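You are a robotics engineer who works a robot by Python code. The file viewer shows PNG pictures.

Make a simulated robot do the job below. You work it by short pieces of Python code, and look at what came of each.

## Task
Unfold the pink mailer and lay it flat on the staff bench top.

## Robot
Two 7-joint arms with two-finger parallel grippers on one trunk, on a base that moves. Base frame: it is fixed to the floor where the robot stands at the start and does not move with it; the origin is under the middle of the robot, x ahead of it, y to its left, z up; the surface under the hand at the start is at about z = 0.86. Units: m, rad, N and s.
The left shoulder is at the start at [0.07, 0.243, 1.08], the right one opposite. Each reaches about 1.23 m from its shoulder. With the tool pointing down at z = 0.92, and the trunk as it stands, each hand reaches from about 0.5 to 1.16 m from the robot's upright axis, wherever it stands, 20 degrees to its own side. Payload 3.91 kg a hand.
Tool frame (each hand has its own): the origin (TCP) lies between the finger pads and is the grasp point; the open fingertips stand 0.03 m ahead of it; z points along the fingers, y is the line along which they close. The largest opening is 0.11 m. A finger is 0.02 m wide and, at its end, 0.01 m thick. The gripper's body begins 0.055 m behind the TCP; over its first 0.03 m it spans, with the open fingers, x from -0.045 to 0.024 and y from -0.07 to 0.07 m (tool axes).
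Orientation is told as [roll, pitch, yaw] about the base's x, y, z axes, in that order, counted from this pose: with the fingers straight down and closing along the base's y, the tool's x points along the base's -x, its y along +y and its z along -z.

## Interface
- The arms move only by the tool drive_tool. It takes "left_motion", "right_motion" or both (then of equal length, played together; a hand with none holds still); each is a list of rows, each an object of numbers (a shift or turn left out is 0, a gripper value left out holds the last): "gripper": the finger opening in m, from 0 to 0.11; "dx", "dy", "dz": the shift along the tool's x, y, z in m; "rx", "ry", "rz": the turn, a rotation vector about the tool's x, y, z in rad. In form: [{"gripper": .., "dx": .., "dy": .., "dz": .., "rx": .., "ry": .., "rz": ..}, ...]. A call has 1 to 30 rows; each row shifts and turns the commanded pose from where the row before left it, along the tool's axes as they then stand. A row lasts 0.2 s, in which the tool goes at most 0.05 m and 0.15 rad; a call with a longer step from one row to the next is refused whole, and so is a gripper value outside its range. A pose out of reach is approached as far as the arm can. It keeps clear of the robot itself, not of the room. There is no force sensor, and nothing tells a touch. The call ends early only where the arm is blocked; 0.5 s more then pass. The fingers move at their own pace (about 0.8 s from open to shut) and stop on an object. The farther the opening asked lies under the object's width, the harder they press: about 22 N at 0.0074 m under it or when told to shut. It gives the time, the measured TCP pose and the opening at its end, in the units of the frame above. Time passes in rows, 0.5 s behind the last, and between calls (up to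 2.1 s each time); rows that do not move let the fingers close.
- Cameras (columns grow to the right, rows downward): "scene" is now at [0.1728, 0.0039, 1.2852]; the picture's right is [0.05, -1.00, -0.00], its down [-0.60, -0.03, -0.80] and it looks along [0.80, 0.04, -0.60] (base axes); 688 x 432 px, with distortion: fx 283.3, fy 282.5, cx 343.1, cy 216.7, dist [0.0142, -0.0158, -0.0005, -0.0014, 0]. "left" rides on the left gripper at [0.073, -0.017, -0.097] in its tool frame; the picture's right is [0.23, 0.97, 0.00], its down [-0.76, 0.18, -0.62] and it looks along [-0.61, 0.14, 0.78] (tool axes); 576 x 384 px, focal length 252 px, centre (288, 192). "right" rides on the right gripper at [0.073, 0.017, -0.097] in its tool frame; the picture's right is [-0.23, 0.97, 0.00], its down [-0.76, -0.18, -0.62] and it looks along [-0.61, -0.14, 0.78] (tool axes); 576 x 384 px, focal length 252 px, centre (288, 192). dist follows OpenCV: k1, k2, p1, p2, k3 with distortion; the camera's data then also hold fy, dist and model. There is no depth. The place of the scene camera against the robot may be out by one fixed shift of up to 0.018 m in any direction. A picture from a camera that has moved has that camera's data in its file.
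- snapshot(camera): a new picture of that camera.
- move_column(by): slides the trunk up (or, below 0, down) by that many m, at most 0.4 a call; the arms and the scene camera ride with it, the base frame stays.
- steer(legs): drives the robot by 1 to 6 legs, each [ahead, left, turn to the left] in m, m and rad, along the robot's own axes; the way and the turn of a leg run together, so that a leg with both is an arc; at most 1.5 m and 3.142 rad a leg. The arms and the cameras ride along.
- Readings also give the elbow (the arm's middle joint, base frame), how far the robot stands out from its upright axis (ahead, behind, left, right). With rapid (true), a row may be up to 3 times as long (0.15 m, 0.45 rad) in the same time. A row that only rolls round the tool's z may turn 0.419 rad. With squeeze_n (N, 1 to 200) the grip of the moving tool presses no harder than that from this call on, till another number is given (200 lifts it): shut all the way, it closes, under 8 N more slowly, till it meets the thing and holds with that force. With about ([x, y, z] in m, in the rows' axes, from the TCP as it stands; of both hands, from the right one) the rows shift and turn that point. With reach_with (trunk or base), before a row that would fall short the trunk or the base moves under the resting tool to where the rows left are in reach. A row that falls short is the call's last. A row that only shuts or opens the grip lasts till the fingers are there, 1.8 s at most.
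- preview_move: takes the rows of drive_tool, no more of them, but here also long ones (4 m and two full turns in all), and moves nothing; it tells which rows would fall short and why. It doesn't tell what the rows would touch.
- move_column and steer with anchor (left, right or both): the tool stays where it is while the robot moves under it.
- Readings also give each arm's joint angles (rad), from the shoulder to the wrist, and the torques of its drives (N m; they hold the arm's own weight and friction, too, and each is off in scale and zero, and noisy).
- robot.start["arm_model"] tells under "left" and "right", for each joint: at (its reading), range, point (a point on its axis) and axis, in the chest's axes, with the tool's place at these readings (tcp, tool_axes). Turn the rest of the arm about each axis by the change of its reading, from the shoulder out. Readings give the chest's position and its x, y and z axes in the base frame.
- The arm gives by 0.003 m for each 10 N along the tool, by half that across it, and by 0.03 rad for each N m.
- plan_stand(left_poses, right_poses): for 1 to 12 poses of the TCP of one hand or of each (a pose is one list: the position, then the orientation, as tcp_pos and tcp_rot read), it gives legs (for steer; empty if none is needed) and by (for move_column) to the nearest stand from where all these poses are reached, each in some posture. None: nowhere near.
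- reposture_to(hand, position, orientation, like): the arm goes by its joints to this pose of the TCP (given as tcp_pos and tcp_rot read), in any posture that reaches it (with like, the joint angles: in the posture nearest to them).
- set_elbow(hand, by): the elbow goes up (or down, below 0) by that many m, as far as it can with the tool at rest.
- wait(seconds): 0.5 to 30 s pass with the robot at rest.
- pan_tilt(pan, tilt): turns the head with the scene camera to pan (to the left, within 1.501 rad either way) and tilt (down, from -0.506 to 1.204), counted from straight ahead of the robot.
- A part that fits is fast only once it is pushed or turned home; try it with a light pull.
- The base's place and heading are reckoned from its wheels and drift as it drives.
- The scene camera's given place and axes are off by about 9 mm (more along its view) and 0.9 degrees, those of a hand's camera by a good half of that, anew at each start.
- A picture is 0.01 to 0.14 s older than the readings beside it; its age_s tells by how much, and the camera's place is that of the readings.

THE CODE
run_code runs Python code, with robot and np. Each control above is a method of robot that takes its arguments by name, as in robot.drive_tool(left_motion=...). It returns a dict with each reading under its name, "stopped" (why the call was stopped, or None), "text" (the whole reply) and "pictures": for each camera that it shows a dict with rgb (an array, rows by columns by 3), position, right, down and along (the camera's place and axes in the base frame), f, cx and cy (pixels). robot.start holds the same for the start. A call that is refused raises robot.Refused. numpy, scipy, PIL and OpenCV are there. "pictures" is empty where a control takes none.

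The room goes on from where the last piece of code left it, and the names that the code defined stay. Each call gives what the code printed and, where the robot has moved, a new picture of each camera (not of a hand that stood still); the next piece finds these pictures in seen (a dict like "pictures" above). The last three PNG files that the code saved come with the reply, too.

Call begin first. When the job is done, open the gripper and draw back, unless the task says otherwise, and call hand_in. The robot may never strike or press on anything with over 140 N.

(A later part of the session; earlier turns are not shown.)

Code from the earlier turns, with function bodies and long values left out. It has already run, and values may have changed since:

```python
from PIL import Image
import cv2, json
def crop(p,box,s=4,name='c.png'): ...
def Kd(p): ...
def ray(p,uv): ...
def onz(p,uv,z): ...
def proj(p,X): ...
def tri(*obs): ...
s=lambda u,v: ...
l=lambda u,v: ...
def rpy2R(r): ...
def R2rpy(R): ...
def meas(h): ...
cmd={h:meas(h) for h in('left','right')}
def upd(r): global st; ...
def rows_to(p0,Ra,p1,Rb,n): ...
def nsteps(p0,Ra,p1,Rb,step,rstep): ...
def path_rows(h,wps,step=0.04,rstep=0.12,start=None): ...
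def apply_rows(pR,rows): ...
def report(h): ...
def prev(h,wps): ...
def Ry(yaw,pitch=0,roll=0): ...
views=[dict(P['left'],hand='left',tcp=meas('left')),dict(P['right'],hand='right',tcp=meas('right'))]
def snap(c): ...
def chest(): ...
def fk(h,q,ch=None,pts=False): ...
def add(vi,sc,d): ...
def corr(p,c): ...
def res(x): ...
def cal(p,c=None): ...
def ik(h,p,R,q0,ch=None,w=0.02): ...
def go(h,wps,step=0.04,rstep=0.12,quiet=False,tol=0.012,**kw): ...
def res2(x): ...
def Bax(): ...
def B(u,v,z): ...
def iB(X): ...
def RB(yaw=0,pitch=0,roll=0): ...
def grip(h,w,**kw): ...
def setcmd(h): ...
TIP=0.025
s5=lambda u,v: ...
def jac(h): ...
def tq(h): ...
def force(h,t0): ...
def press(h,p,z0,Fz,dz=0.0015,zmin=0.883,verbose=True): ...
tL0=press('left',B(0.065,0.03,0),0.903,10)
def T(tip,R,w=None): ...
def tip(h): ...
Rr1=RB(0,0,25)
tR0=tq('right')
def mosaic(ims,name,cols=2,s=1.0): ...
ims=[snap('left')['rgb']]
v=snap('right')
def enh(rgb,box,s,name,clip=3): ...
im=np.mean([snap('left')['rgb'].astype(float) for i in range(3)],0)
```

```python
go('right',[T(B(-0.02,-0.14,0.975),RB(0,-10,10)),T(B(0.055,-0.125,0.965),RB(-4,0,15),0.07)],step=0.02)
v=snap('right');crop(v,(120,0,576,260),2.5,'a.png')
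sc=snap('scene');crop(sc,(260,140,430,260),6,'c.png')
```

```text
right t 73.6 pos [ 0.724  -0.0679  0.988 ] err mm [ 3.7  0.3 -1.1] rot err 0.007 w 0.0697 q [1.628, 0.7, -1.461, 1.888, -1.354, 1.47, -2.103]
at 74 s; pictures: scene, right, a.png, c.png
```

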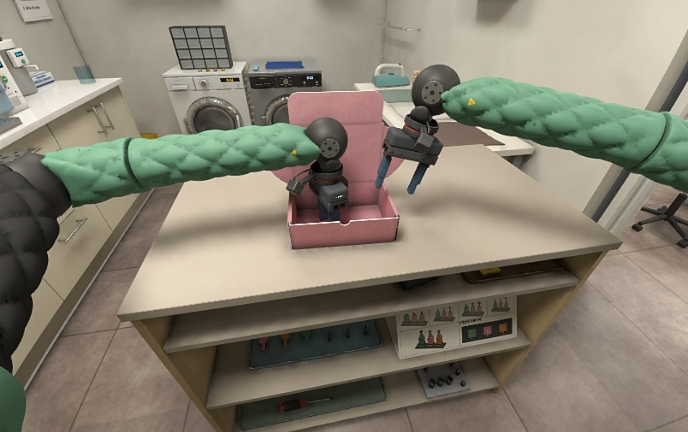

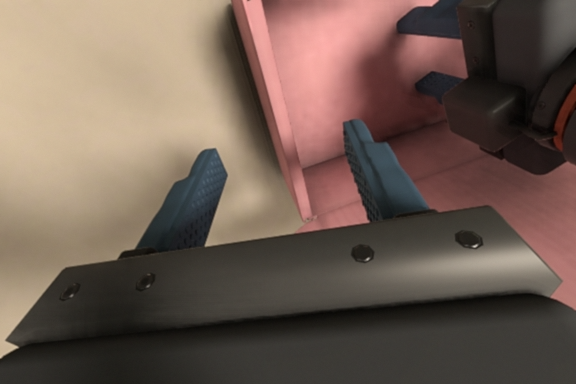

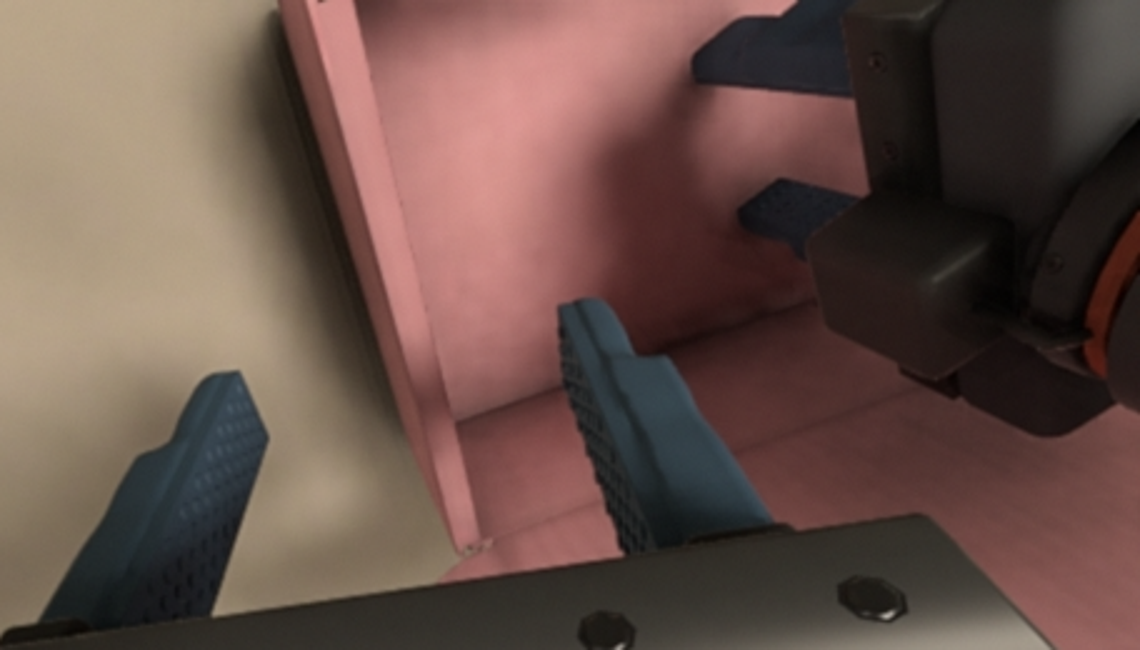

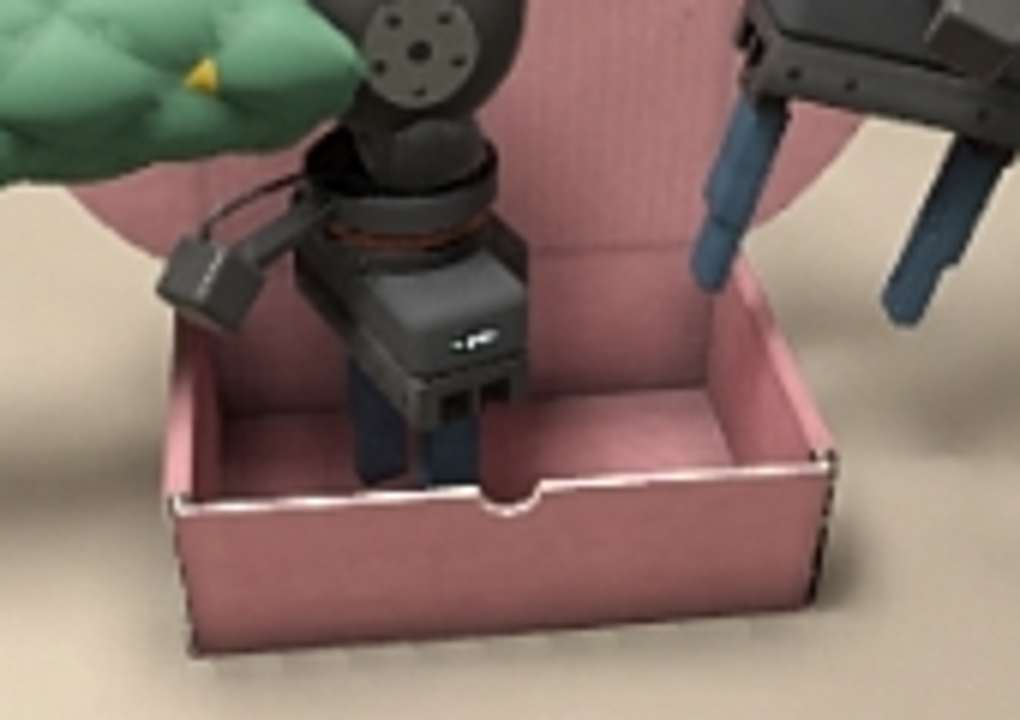

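```python
vc=cal(v)
for uv in [(357,0),(477,540),(305,0),(460,550)]:
    print(iB(onz(vc,(120+uv[0]/2.5,uv[1]/2.5),0.942)))
scc=cal(sc,'scene')
for uv,z in [((193,655),0.867),((812,606),0.867),((168,497),.942),((835,452),.942),((738,246),.942)]:
    print(iB(onz(scc,(260+uv[0]/6,140+uv[1]/6),z)))
print(tip('left'))
```

```text
[-0.0065 -0.1076  0.942 ]
[ 0.1354 -0.1194  0.942 ]
[-0.0093 -0.1169  0.942 ]
[ 0.1366 -0.1257  0.942 ]
[0.0011 0.1204 0.867 ]
[-0.0115 -0.1146  0.867 ]
[0.0006 0.1215 0.942 ]
[-0.0127 -0.1135  0.942 ]
[ 0.1358 -0.1217  0.942 ]
[0.0689 0.0281 0.8681]
at 74 s; pictures: none, as the robot has not moved
```

```python
BO=B(-0.0055,0.002,0);yaw0=10.1
p=cmd['left'][0];go('left',[(p-[0,0,0.004],None)],tol=0.02);print(force('left',tL0))
setcmd('right')
def pad(P_,R,w,side=1,back=0.012): return (np.array(P_)-R@np.array([0,side*w/2,TIP-back]),R,w)
Rr2=RB(0,0,12)
go('right',[pad(B(0.07,-0.098,0.975),Rr2,0.05),pad(B(0.07,-0.098,0.939),Rr2,0.05)],step=0.015)
tR0=tq('right');ims=[snap('right')['rgb'][:260,120:480]]
z=0.939
for vv in np.arange(-0.101,-0.122,-0.002):
    go('right',[pad(B(0.07,vv,z),Rr2,0.05)],quiet=True);F=force('right',tR0);print(round(vv,3),tip('right'),np.round(F,1),np.round(force('left',tL0),1))
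    if F[1]>3: z+=0.001
    if F[1]>11:break
ims.append(snap('right')['rgb'][:260,120:480]);mosaic(ims,'a.png',s=2)
crop(snap('scene'),(260,140,430,260),6,'c.png')
```

```text
left t 74.0 pos [0.6973 0.0903 0.893 ] err mm [ 4.2 -0.9 10.5] rot err 0.003 w 0.0494 q [1.525, 0.691, -1.504, 1.972, -1.597, 1.614, -2.883]
[-0.3584  3.1847 22.2545]
right t 75.4 pos [ 0.7213 -0.0652  0.9443] err mm [-0.5 -1.9 -2.2] rot err 0.002 w 0.05 q [1.585, 0.688, -1.503, 1.901, -1.435, 1.457, -2.105]
-0.101 [ 0.0701 -0.1231  0.9215] [-0.1  0.8  1.4] [-2.6  3.9 23.2]
-0.103 [ 0.0699 -0.1261  0.9217] [-0.6  0.5  1.1] [-1.7  3.7 23.1]
-0.105 [ 0.0706 -0.1264  0.9209] [-0.7  0.7  1.2] [-1.6  2.5 23.2]
-0.107 [ 0.0699 -0.1296  0.9215] [-0.4  0.9  1. ] [-2.9  2.1 24. ]
-0.109 [ 0.0683 -0.1306  0.9213] [-0.9  1.4  1.2] [-2.   3.  22.4]
-0.111 [ 0.0701 -0.1327  0.9224] [0.9 3.4 0.9] [-1.4  3.2 22.7]
-0.113 [ 0.0687 -0.133   0.9191] [ 0.6  8.2 -2.2] [-1.3  1.1 20.4]
-0.115 [ 0.0687 -0.1337  0.9211] [ 1.5  9.2 -1.2] [-1.1 -0.  22.2]
-0.117 [ 0.0695 -0.1351  0.9214] [ 1.9 11.5 -2.2] [-0.8 -1.6 22.6]
at 80 s; pictures: scene, right, a.png, c.png
```

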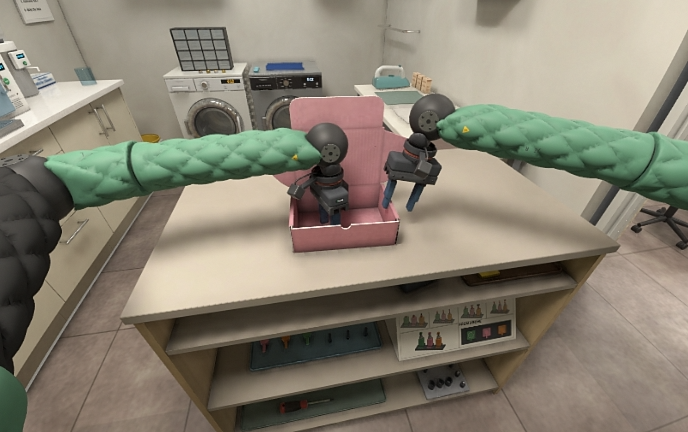

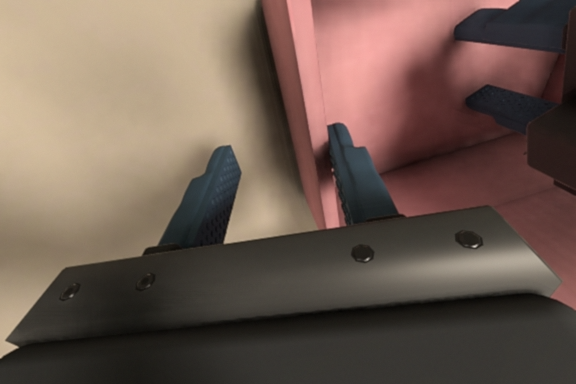

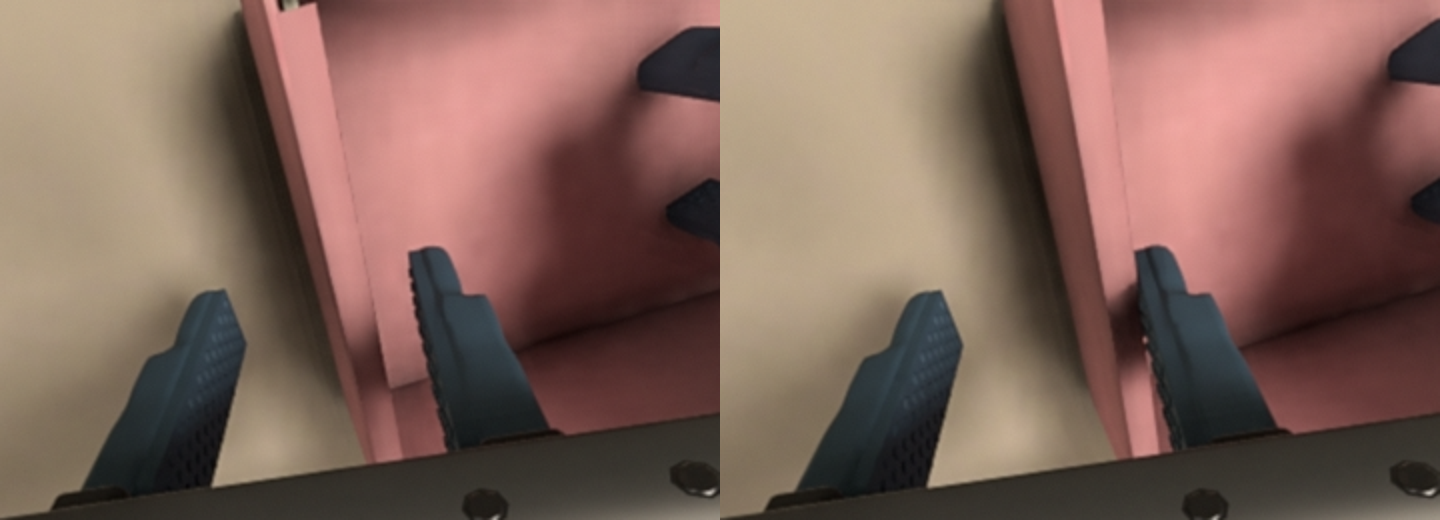

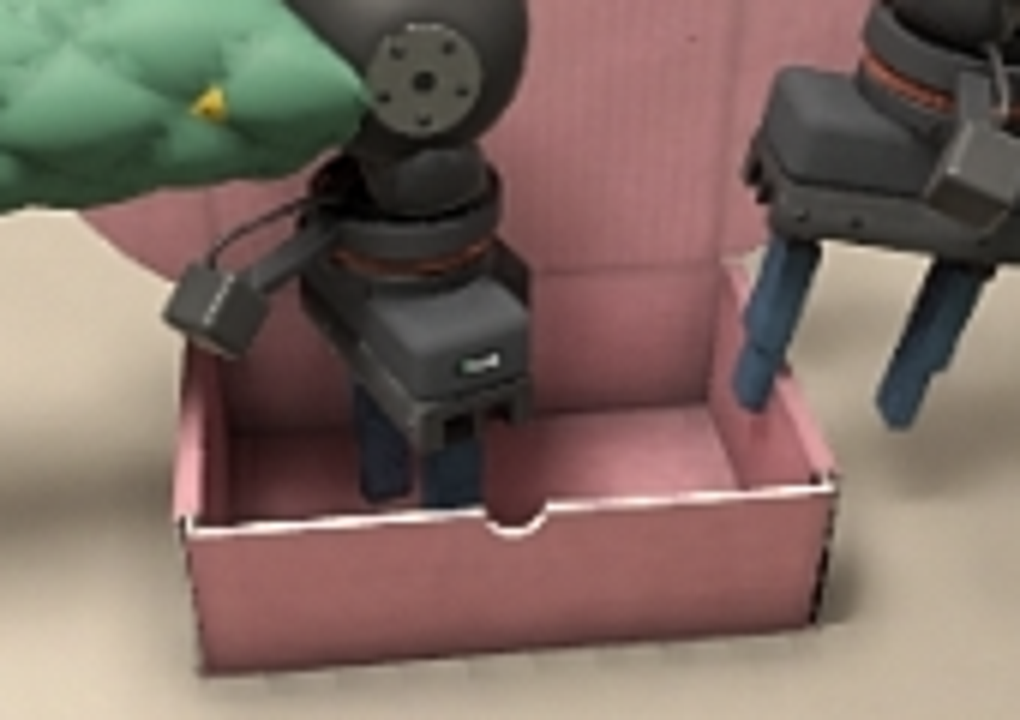

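```python
ims=[]
vv=-0.117
for z in np.arange(0.944,0.957,0.0015):
    go('right',[pad(B(0.07,vv,z),Rr2,0.05)],quiet=True);F=force('right',tR0);print(round(z,4),tip('right'),np.round(F,1),np.round(force('left',tL0),1))
    if len(ims)<9: ims.append(snap('right')['rgb'][:260,220:400])
    if abs(F[2])>12:break
mosaic(ims,'a.png',cols=5,s=1.6)
crop(snap('scene'),(260,140,430,260),6,'c.png')
```

```text
0.944 [ 0.0692 -0.137   0.9235] [ 1.8 12.3 -3.7] [-0.9 -1.5 22.6]
0.9455 [ 0.0698 -0.1352  0.9265] [ 2.6 10.  -3.7] [-0.4 -2.2 20.3]
0.947 [ 0.0697 -0.1362  0.9273] [ 1.6 10.9 -3.9] [ 0.  -0.3 23.2]
0.9485 [ 0.0688 -0.1362  0.9295] [ 2.3  9.4 -2.7] [-0.  -2.5 22.4]
0.95 [ 0.0688 -0.1372  0.9301] [ 2.7  9.9 -2.8] [-0.5 -1.1 21.4]
0.9515 [ 0.0688 -0.1366  0.9334] [-0.   7.4 -2.3] [-0.2 -1.2 22.2]
0.953 [ 0.0682 -0.1375  0.9361] [-1.5  4.7  3.5] [-0.6 -0.4 22. ]
0.9545 [ 0.0677 -0.1386  0.9373] [-0.8  4.3  0.1] [ 0.3 -0.6 21.6]
0.956 [ 0.0682 -0.1395  0.9376] [-1.   1.7  0.6] [ 0.1  0.8 20.9]
at 85 s; pictures: scene, right, a.png, c.png
```

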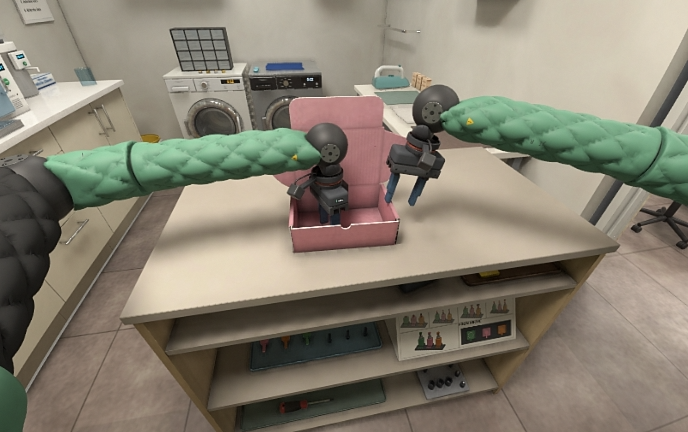

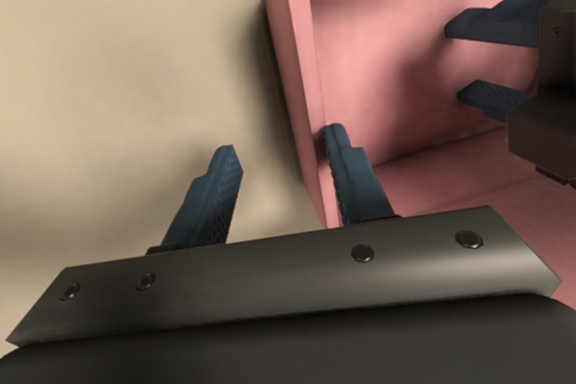

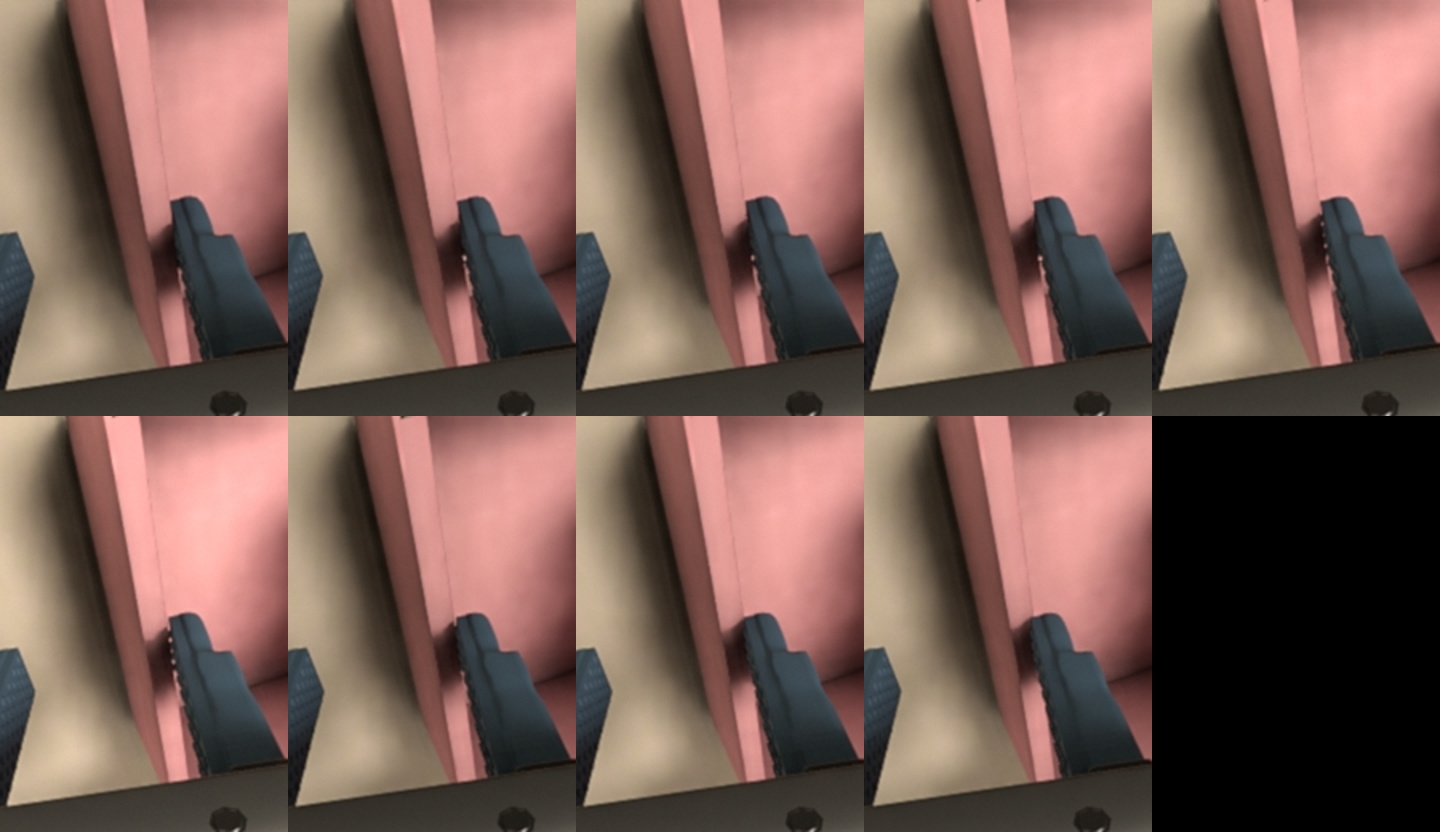

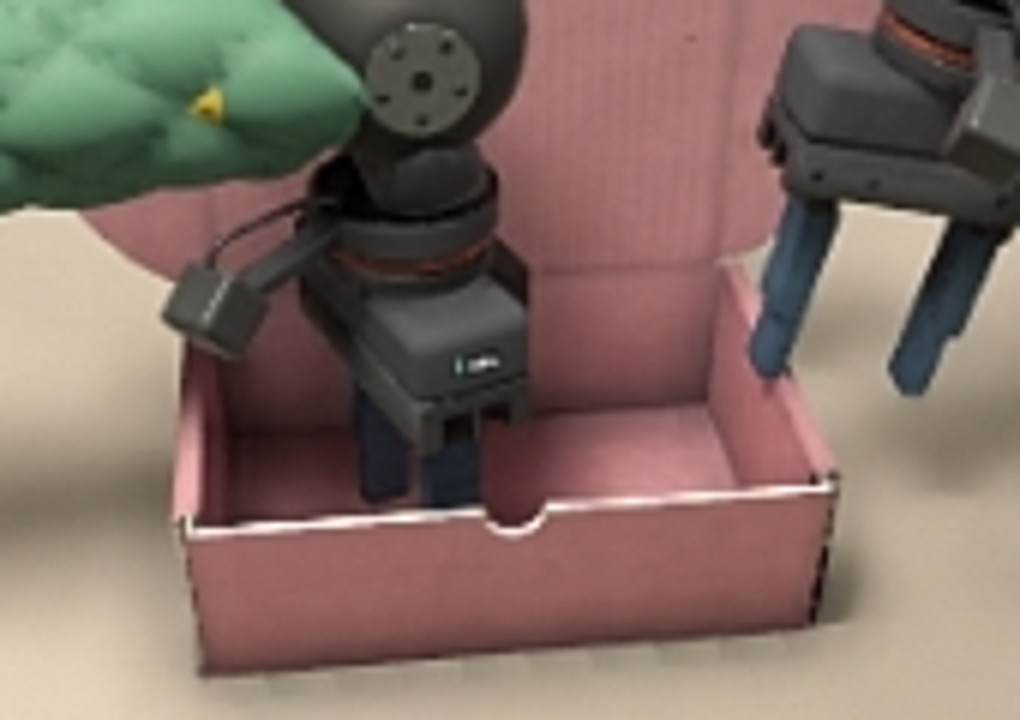

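```python
go('right',[pad(B(0.07,-0.102,0.956),Rr2,0.05)],quiet=True)
p=cmd['left'][0];go('left',[(p-[0,0,0.004],None)],tol=0.025);print(force('left',tL0))
Rr2=RB(0,0,8)
go('right',[pad(B(0.07,-0.102,0.943),Rr2,0.05)],step=0.015)
tR0=tq('right');box=(350,180,420,260)
def sc_crop(): 
    a=snap('scene')['rgb'];return a[box[1]:box[3],box[0]:box[2]]
ims=[sc_crop()]
z=0.943
for vv in np.arange(-0.106,-0.130,-0.002):
    go('right',[pad(B(0.07,vv,z),Rr2,0.05)],quiet=True,tol=0.02);F=force('right',tR0);print(round(vv,3),tip('right'),np.round(F,1),np.round(force('left',tL0),1))
    if F[1]>3: z+=0.0007
    if F[1]>20:break
ims.append(sc_crop())
for i in range(4):
    z+=0.0015
    go('right',[pad(B(0.07,vv,z),Rr2,0.05)],quiet=True,tol=0.02);F=force('right',tR0);print(round(z,4),tip('right'),np.round(F,1),np.round(force('left',tL0),1))
    ims.append(sc_crop())
mosaic(ims,'a.png',cols=3,s=6)
```

```text
left t 86.4 pos [0.698  0.0902 0.8923] err mm [ 4.9 -1.  13.8] rot err 0.007 w 0.0494 q [1.513, 0.691, -1.51, 1.972, -1.611, 1.602, -2.885]
[ 1.4596 -2.7202 31.4894]
right t 87.0 pos [ 0.72   -0.0683  0.9513] err mm [-2.4 -1.7 -1.1] rot err 0.003 w 0.0497 q [1.606, 0.672, -1.513, 1.901, -1.456, 1.513, -2.087]
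-0.106 [ 0.0681 -0.1308  0.9259] [-0.5 -1.7  0.6] [ 1.6 -2.1 30.6]
-0.108 [ 0.0685 -0.131   0.9268] [-0.4 -1.3  1.5] [-0.2 -1.2 32.8]
-0.11 [ 0.0674 -0.1341  0.9254] [-1.2 -0.9  2. ] [ 0.6 -0.9 32. ]
-0.112 [ 0.069  -0.1355  0.9264] [-0.1  1.1  1.7] [ 0.7 -1.8 30.4]
-0.114 [ 0.0689 -0.1359  0.9264] [1.5 2.4 1.5] [ 0.1 -1.6 30.3]
-0.116 [ 0.0696 -0.136   0.925 ] [ 0.9  8.3 -0.1] [ 1.2 -4.2 30.4]
-0.118 [ 0.068 -0.137  0.927] [ 2.2 11.9 -1.4] [-0.2 -5.5 30.4]
-0.12 [ 0.0698 -0.137   0.926 ] [ 1.8 16.7 -2.9] [-0.5 -6.3 31.5]
-0.122 [ 0.0692 -0.1379  0.9251] [ 4.4 19.8 -3.7] [ 0.1 -5.6 29.8]
-0.124 [ 0.0678 -0.1401  0.9277] [ 4.2 19.1 -1.4] [ 0.7 -6.1 30.3]
-0.126 [ 0.0684 -0.1434  0.9296] [ 3.1 18.6 -0.2] [ 0.8 -7.2 30.5]
-0.128 [ 0.0676 -0.1439  0.9292] [ 3.7 21.3 -1.8] [ 1.  -8.2 29. ]
0.9494 [ 0.0684 -0.1454  0.9315] [ 2.3 18.  -4. ] [ 0.3 -7.8 31.5]
0.9509 [ 0.0684 -0.1459  0.9317] [ 2.5 20.  -4.9] [  0.7 -10.   30.1]
0.9524 [ 0.0678 -0.1461  0.9325] [ 2.1 18.8 -8.9] [-0.  -7.1 31.8]
0.9539 [ 0.0683 -0.1453  0.9332] [ 2.5 16.4 -7.9] [-0.4 -8.9 31.5]
at 96 s; pictures: scene, right, a.png
```

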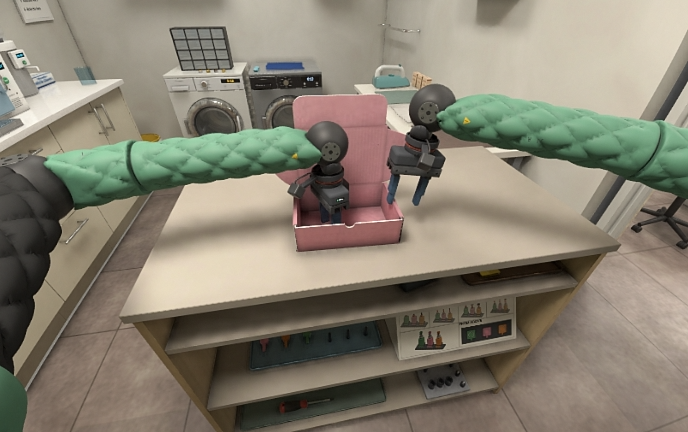

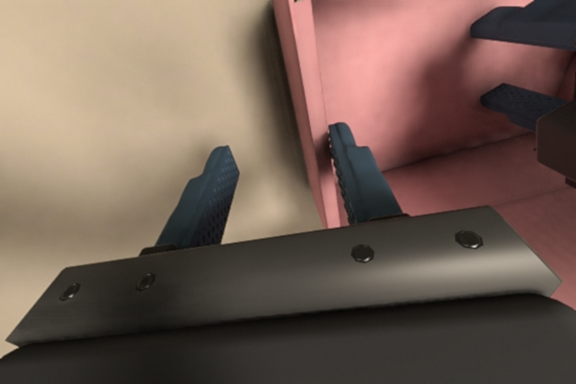

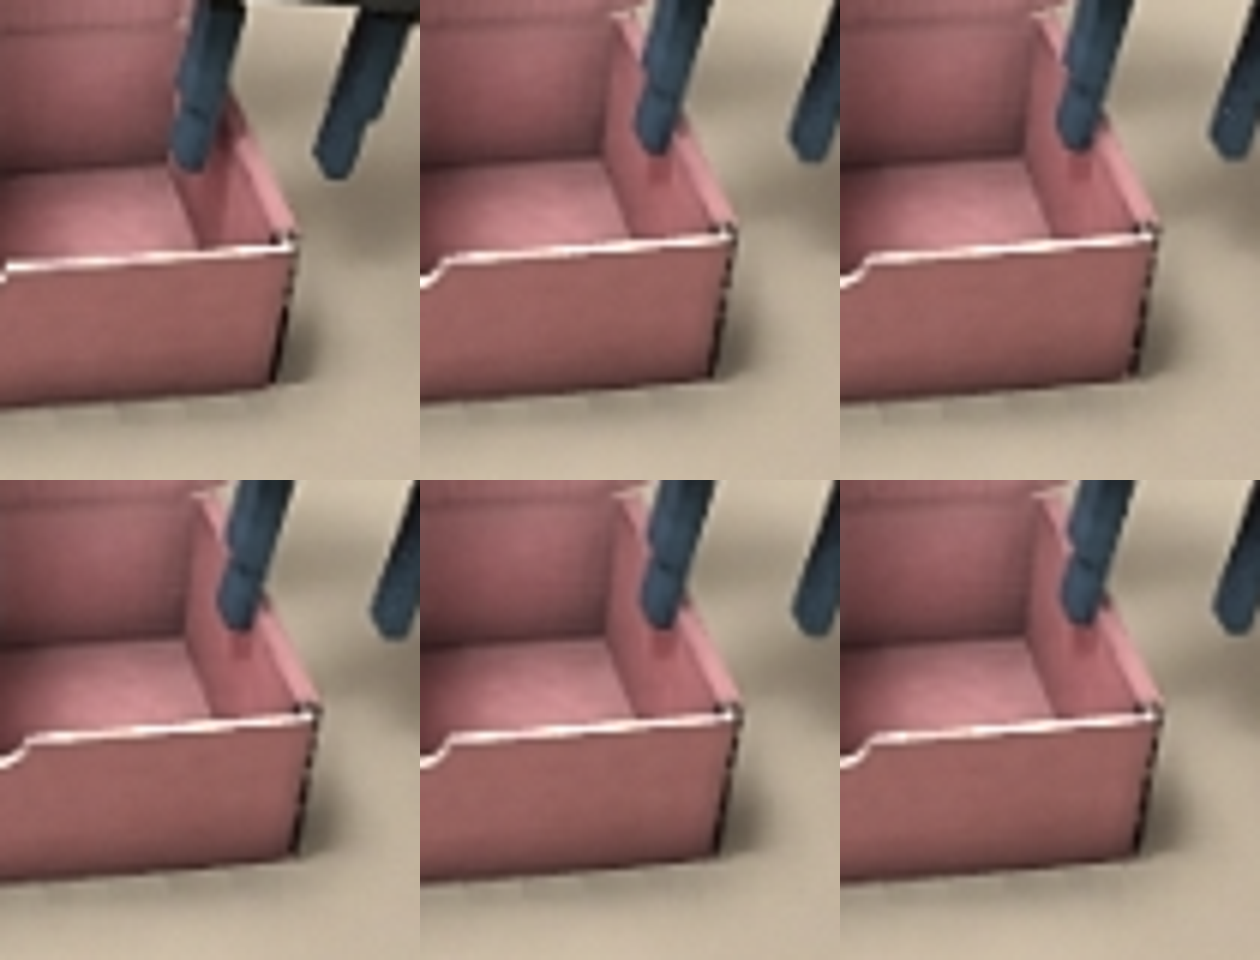

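```python
go('right',[pad(B(0.07,-0.11,0.953),Rr2,0.05)],step=0.01,quiet=True)
go('right',[pad(B(0.06,-0.11,0.99),Rr2,0.05),T(B(-0.02,-0.22,1.0),RB(0,0,0))])
p=cmd['left'][0];go('left',[(p+[0,0,0.03],None)],step=0.015,tol=0.02);setcmd('left')
go('left',[T(B(0.06,0.03,0.99),RB(-68)),T(B(0.0,0.03,1.01),RB(-68)),T(B(0.0,0.0,1.02),RB(0))])
v1=snap('left');crop(v1,(0,0,576,260),2,'a.png')
go('left',[T(B(0.0,0.06,0.98),RB(60,-15),0.11),T(B(0.02,0.09,0.955),RB(70,-20),0.11)])
v2=snap('left');crop(v2,(120,0,480,240),3,'b.png')
```

```text
right t 98.5 pos [ 0.6502 -0.1716  1.0231] err mm [ 0.3  0.8 -1.9] rot err 0.005 w 0.0502 q [1.731, 0.859, -1.506, 2.087, -1.398, 1.681, -2.077]
left t 99.4 pos [0.6974 0.0912 0.9093] err mm [ 4.3 -0.   0.8] rot err 0.005 w 0.0502 q [1.531, 0.691, -1.496, 1.976, -1.587, 1.625, -2.878]
left t 103.5 pos [0.6295 0.0482 1.0452] err mm [-1.5  0.5  0.2] rot err 0.002 w 0.0502 q [1.751, 0.635, -1.454, 2.054, -1.346, 1.698, -1.524]
left t 106.3 pos [0.6322 0.1331 0.9791] err mm [-1.2  1.7  0.6] rot err 0.005 w 0.1098 q [1.895, 0.677, -1.777, 2.126, -1.48, 1.766, -0.34]
at 106 s; pictures: scene, right, left, a.png, b.png
```

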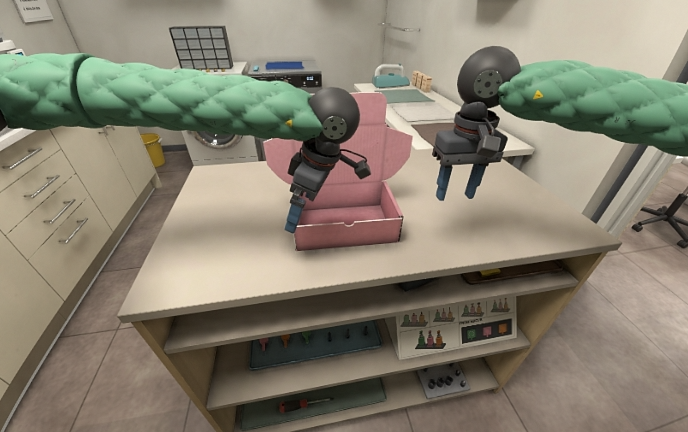

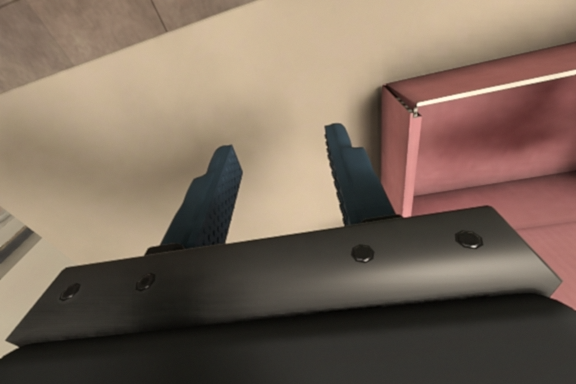

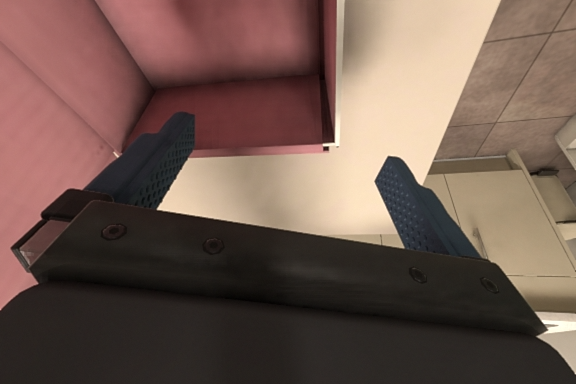

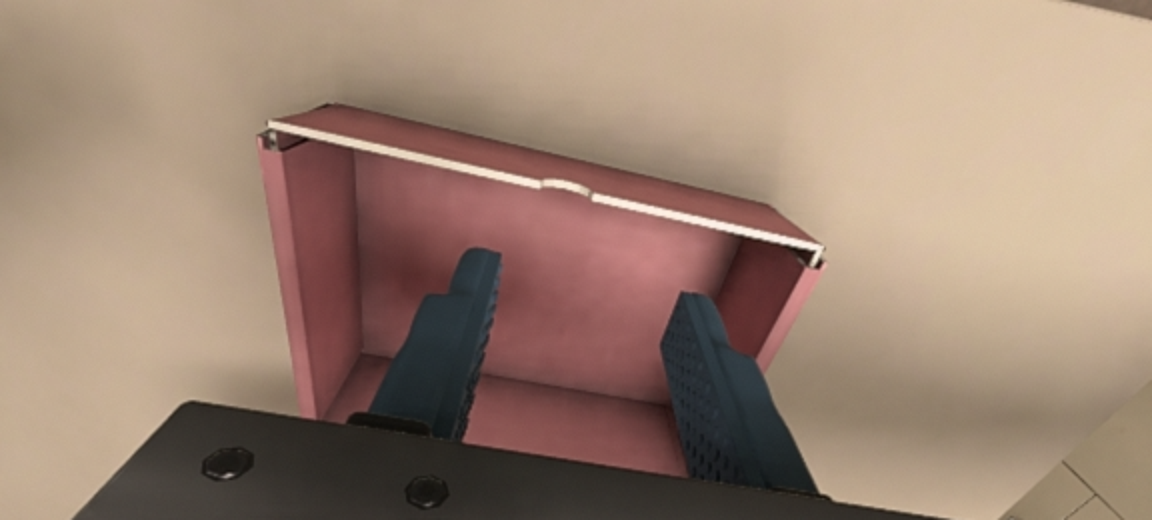

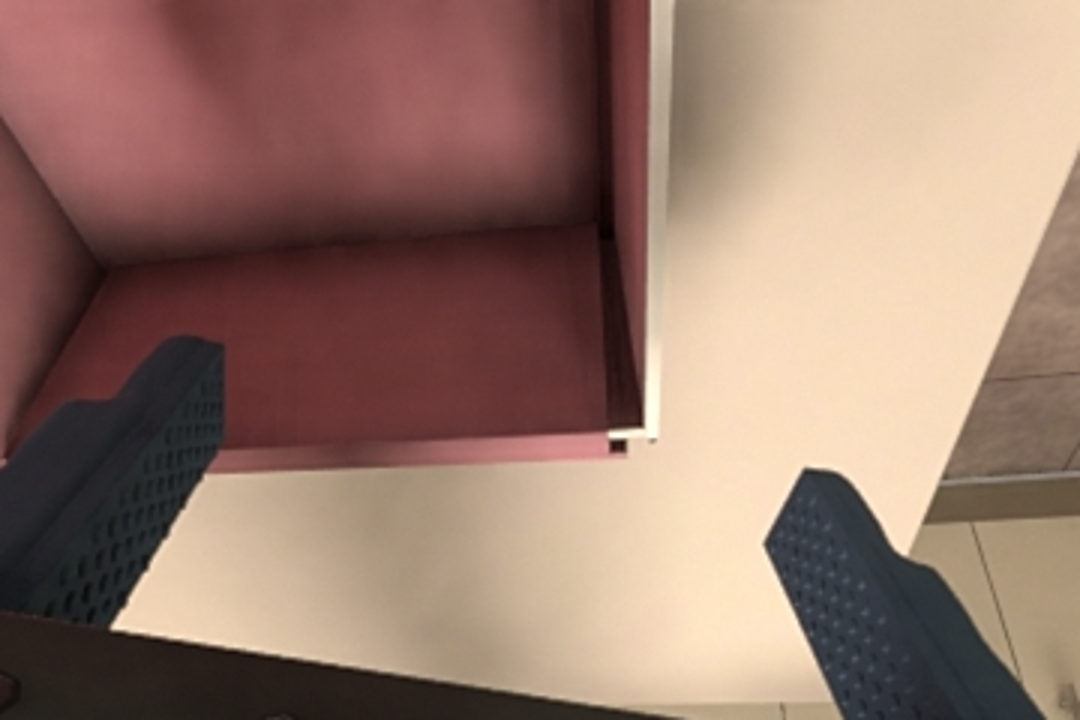

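```python
c1=cal(v1)
for uv,z in [((270,123),.9395),((822,248),.9395),((362,354),.871),((260,138),.942),((826,265),.942),((330,103),.867)]:
    print(iB(onz(c1,np.array(uv)/2,z)))
c2=cal(v2)
for uv,z in [((608,432),.943),((655,437),.9395),((600,225),.871),((105,268),.871)]:
    print(iB(onz(c2,(120+uv[0]/3,uv[1]/3),z)))
```

```text
[-0.0049 -0.1225  0.9395]
[-0.0057  0.106   0.9395]
[ 0.1503 -0.1168  0.871 ]
[ 0.0006 -0.1258  0.942 ]
[0.0003 0.1103 0.942 ]
[ 0.0008 -0.1283  0.867 ]
[0.0038 0.1006 0.943 ]
[-0.006   0.1064  0.9395]
[0.0061 0.0999 0.871 ]
[0.1479 0.0996 0.871 ]
at 106 s; pictures: none, as the robot has not moved
```

```python
BO=B(0,-0.008,0)
go('left',[T(B(0.04,0.03,0.99),RB(80,-5),0.09),T(B(0.072,-0.01,0.97),RB(90),0.09),T(B(0.075,-0.01,0.90),RB(90),0.09)],step=0.03)
go('left',[T(B(0.075,-0.01,0.876),RB(90),0.09)],step=0.012);print(tip('left'))
tL0=press('left',B(0.075,-0.01,0),0.901,30,dz=0.003,zmin=0.876,verbose=False) if False else tq('left')
z=0.876
for i in range(9):
    z-=0.003;go('left',[T(B(0.075,-0.01,z),RB(90))],quiet=True,tol=0.025);F=force('left',tL0);print(round(z,3),tip('left'),np.round(F,1))
    if F[2]>28:break
zL=z
Rr3=RB(0,-48)
wp=[T(B(-0.06,-0.12,0.99),RB(0,-30),0.11),T(B(-0.03,0.0,0.975),Rr3,0.11),T(B(0.014,0.0,0.935),Rr3,0.11)]
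prev('right',wp)
```

```text
left t 108.5 pos [0.7075 0.0443 0.926 ] err mm [-0.5  1.2  1. ] rot err 0.005 w 0.0897 q [1.752, 0.597, -1.705, 1.92, -1.45, 1.487, -0.091]
left t 109.4 pos [0.7086 0.0441 0.9002] err mm [ 0.6  1.  -0.8] rot err 0.005 w 0.0897 q [1.724, 0.595, -1.719, 1.922, -1.482, 1.468, -0.087]
[ 0.0758 -0.0091  0.8752]
0.873 [ 0.0754 -0.0098  0.8733] [-1.  -1.6  0.5]
0.87 [ 0.0751 -0.0102  0.8703] [-0.3 -1.  -0.8]
0.867 [ 0.0738 -0.0092  0.8684] [-1.2  0.1  3.7]
0.864 [ 0.0738 -0.0092  0.8683] [-0.6 -1.5 10.3]
0.861 [ 0.0738 -0.0092  0.8683] [-1.9  3.  17.8]
0.858 [ 0.0738 -0.0092  0.8682] [-1.6  0.6 25.9]
0.855 [ 0.0738 -0.0092  0.8682] [-2.3  4.5 32.1]
every row is in reach
at 113 s; pictures: scene, left
```

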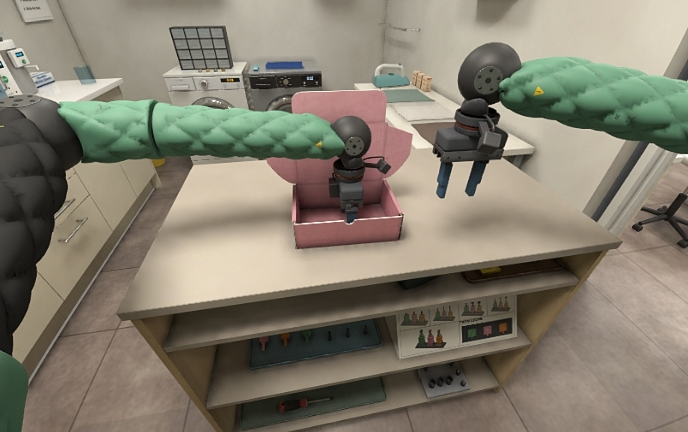

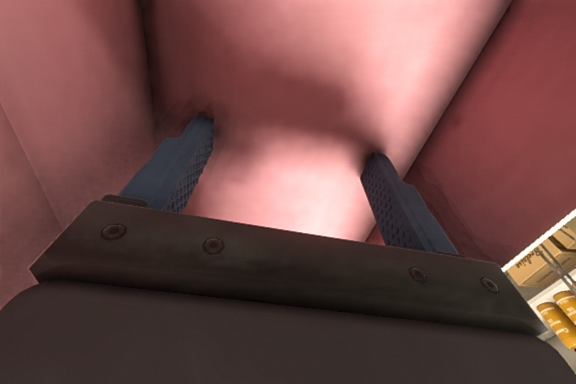

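```python
setcmd('right')
go('right',[T(B(-0.08,-0.14,0.99),RB(0,-30),0.11),T(B(-0.06,0.0,0.985),Rr3,0.11)])
go('right',[T(B(0.005,0.0,0.962),Rr3,0.11)],step=0.015)
v=snap('right');crop(v,(0,0,576,384),2,'a.png')
crop(snap('scene'),(240,100,480,300),4,'c.png')
```

```text
right t 115.9 pos [0.5571 0.026  1.0056] err mm [ 2.1 -0.   3.9] rot err 0.003 w 0.1099 q [1.738, 0.52, -1.58, 2.457, -2.253, 1.667, -1.401]
right t 117.5 pos [0.6216 0.0349 0.9792] err mm [ 2.6 -2.5  0.5] rot err 0.005 w 0.1099 q [1.698, 0.527, -1.623, 2.335, -2.327, 1.569, -1.485]
at 117 s; pictures: scene, right, a.png, c.png
```

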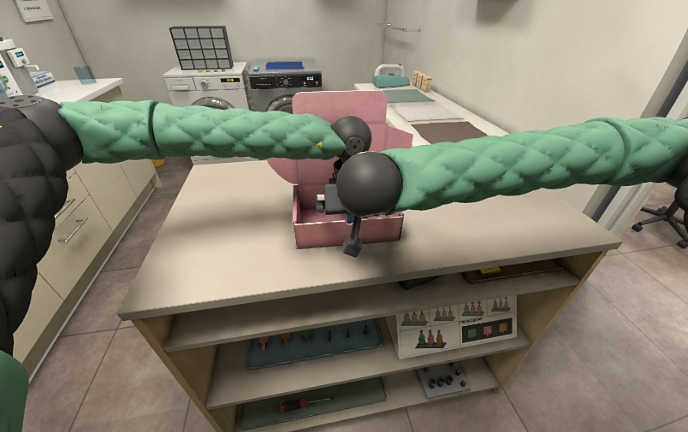

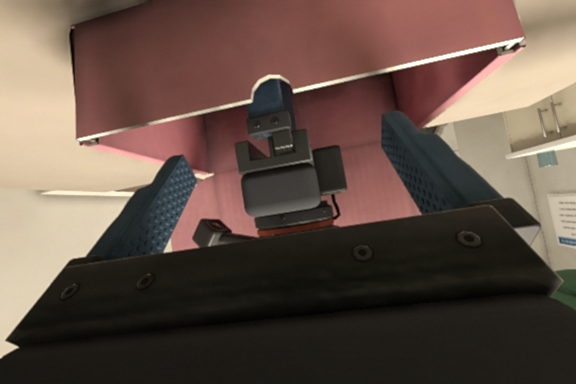

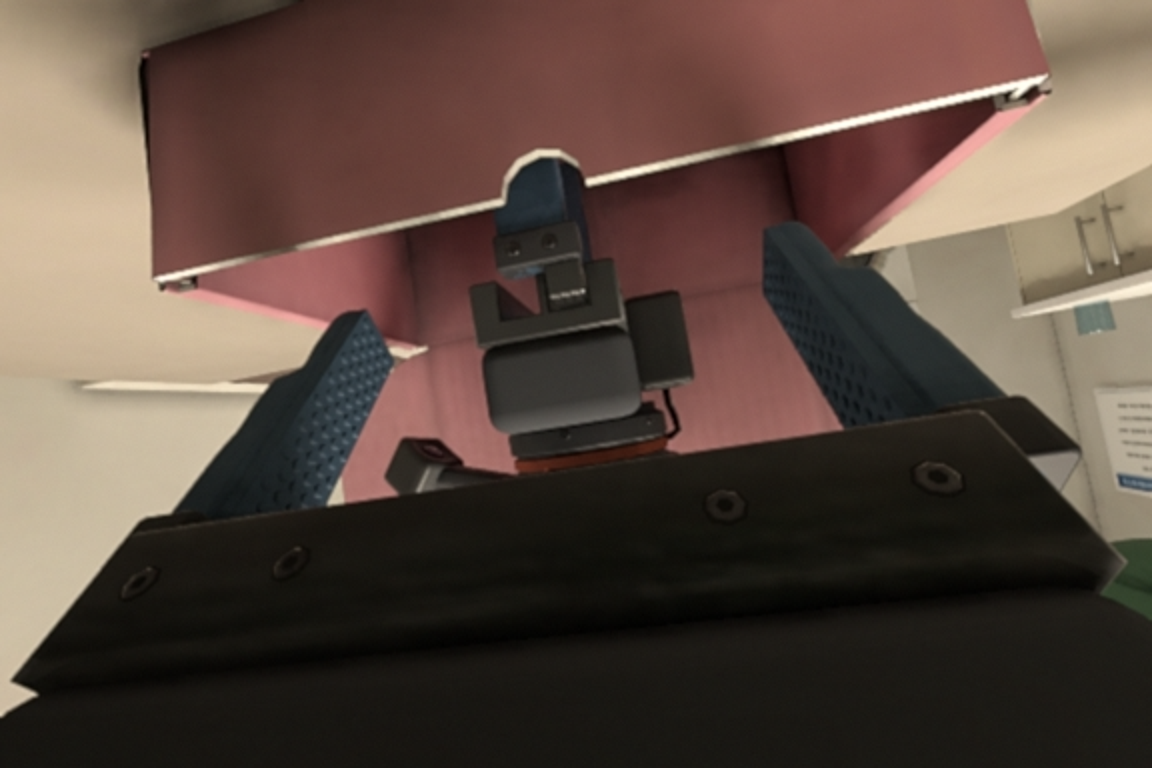

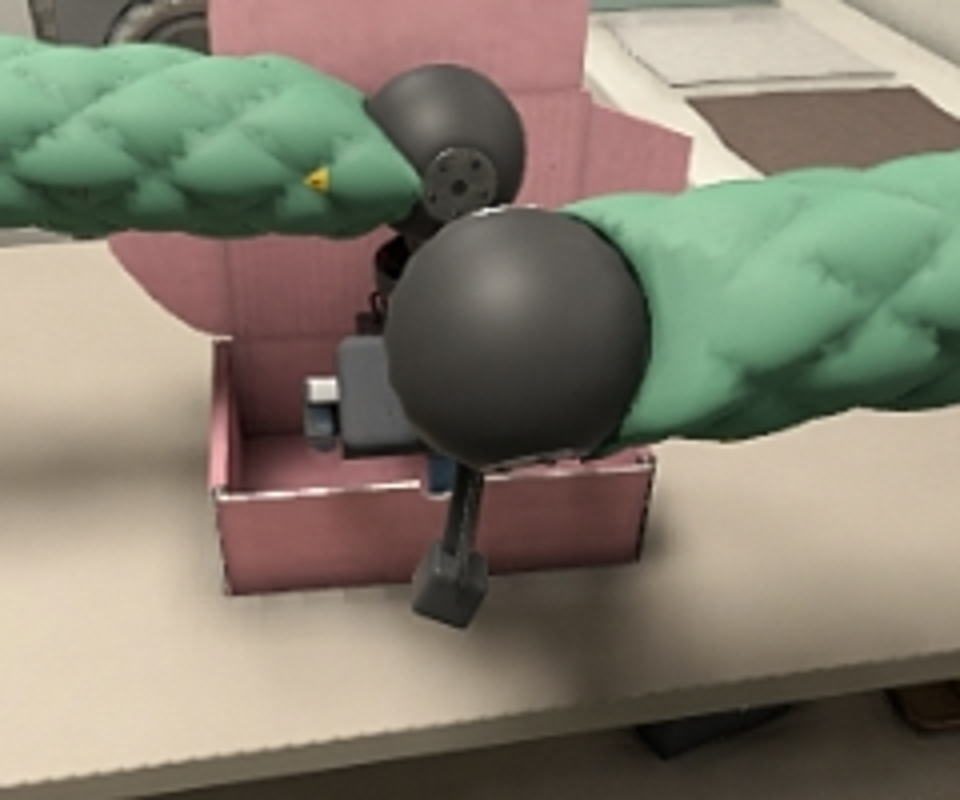

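```python
Rr3=RB(0,-45)
go('right',[T(B(0.016,0.0,0.945),Rr3,0.11),T(B(0.018,0.0,0.934),Rr3,0.11)],step=0.01)
tR0=tq('right');ims=[snap('right')['rgb'][:220]]
u=0.018;z=0.934
for i in range(14):
    u-=0.002;z-=0.0003
    go('right',[T(B(u,0,z),Rr3)],quiet=True,tol=0.02);F=force('right',tR0);print(round(u,3),tip('right'),np.round(F,1),tip('left'),np.round(force('left',tL0),1))
    if i%3==2: ims.append(snap('right')['rgb'][:220])
    if F[0]>19 or F[2]>30:break
ims.append(snap('right')['rgb'][:220]);mosaic(ims,'a.png',cols=2,s=1.3)
crop(snap('scene'),(240,100,480,300),4,'c.png')
```

```text
right t 118.7 pos [0.6341 0.038  0.9536] err mm [ 1.4 -1.9  1.9] rot err 0.006 w 0.1099 q [1.669, 0.522, -1.641, 2.295, -2.314, 1.541, -1.506]
0.016 [ 0.0179 -0.001   0.937 ] [0.5 1.2 0.1] [ 0.0738 -0.0091  0.8682] [-1.5  0.4 30.8]
0.014 [ 0.0157 -0.0013  0.9361] [ 0.4  2.1 -1.2] [ 0.0738 -0.0091  0.8682] [-1.9  1.1 31.2]
0.012 [ 0.0121 -0.0018  0.937 ] [-1.1  1.   0.9] [ 0.0738 -0.0091  0.8682] [-2.7  1.7 30.7]
0.01 [ 0.0107 -0.0013  0.9353] [-0.8  0.6  0.5] [ 0.0738 -0.0091  0.8682] [-2.   1.1 31.2]
0.008 [0.0099 0.0002 0.9362] [0.4 1.4 1.6] [ 0.0738 -0.0091  0.8682] [-2.5 -0.1 29.1]
0.006 [0.0095 0.0003 0.9363] [3.8 0.2 2.1] [ 0.0738 -0.0091  0.8682] [-2.8  1.2 30.2]
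0.004 [ 0.0088 -0.0016  0.9356] [10.5  2.8  4.9] [ 0.0738 -0.0091  0.8682] [-3.6  0.9 30.2]
0.002 [ 0.0086 -0.0017  0.9356] [13.3  2.2  6.8] [ 0.0738 -0.0091  0.8682] [-7.  -0.1 30.3]
0.0 [ 0.0086 -0.0002  0.9358] [17.3  1.3 10.1] [ 0.0727 -0.0092  0.8671] [-7.9 -1.  31.6]
-0.002 [ 0.0065 -0.0008  0.9365] [19.6  1.5 10.1] [ 0.0739 -0.0097  0.8675] [-11.4  -0.8  33.8]
at 123 s; pictures: scene, right, a.png, c.png
```

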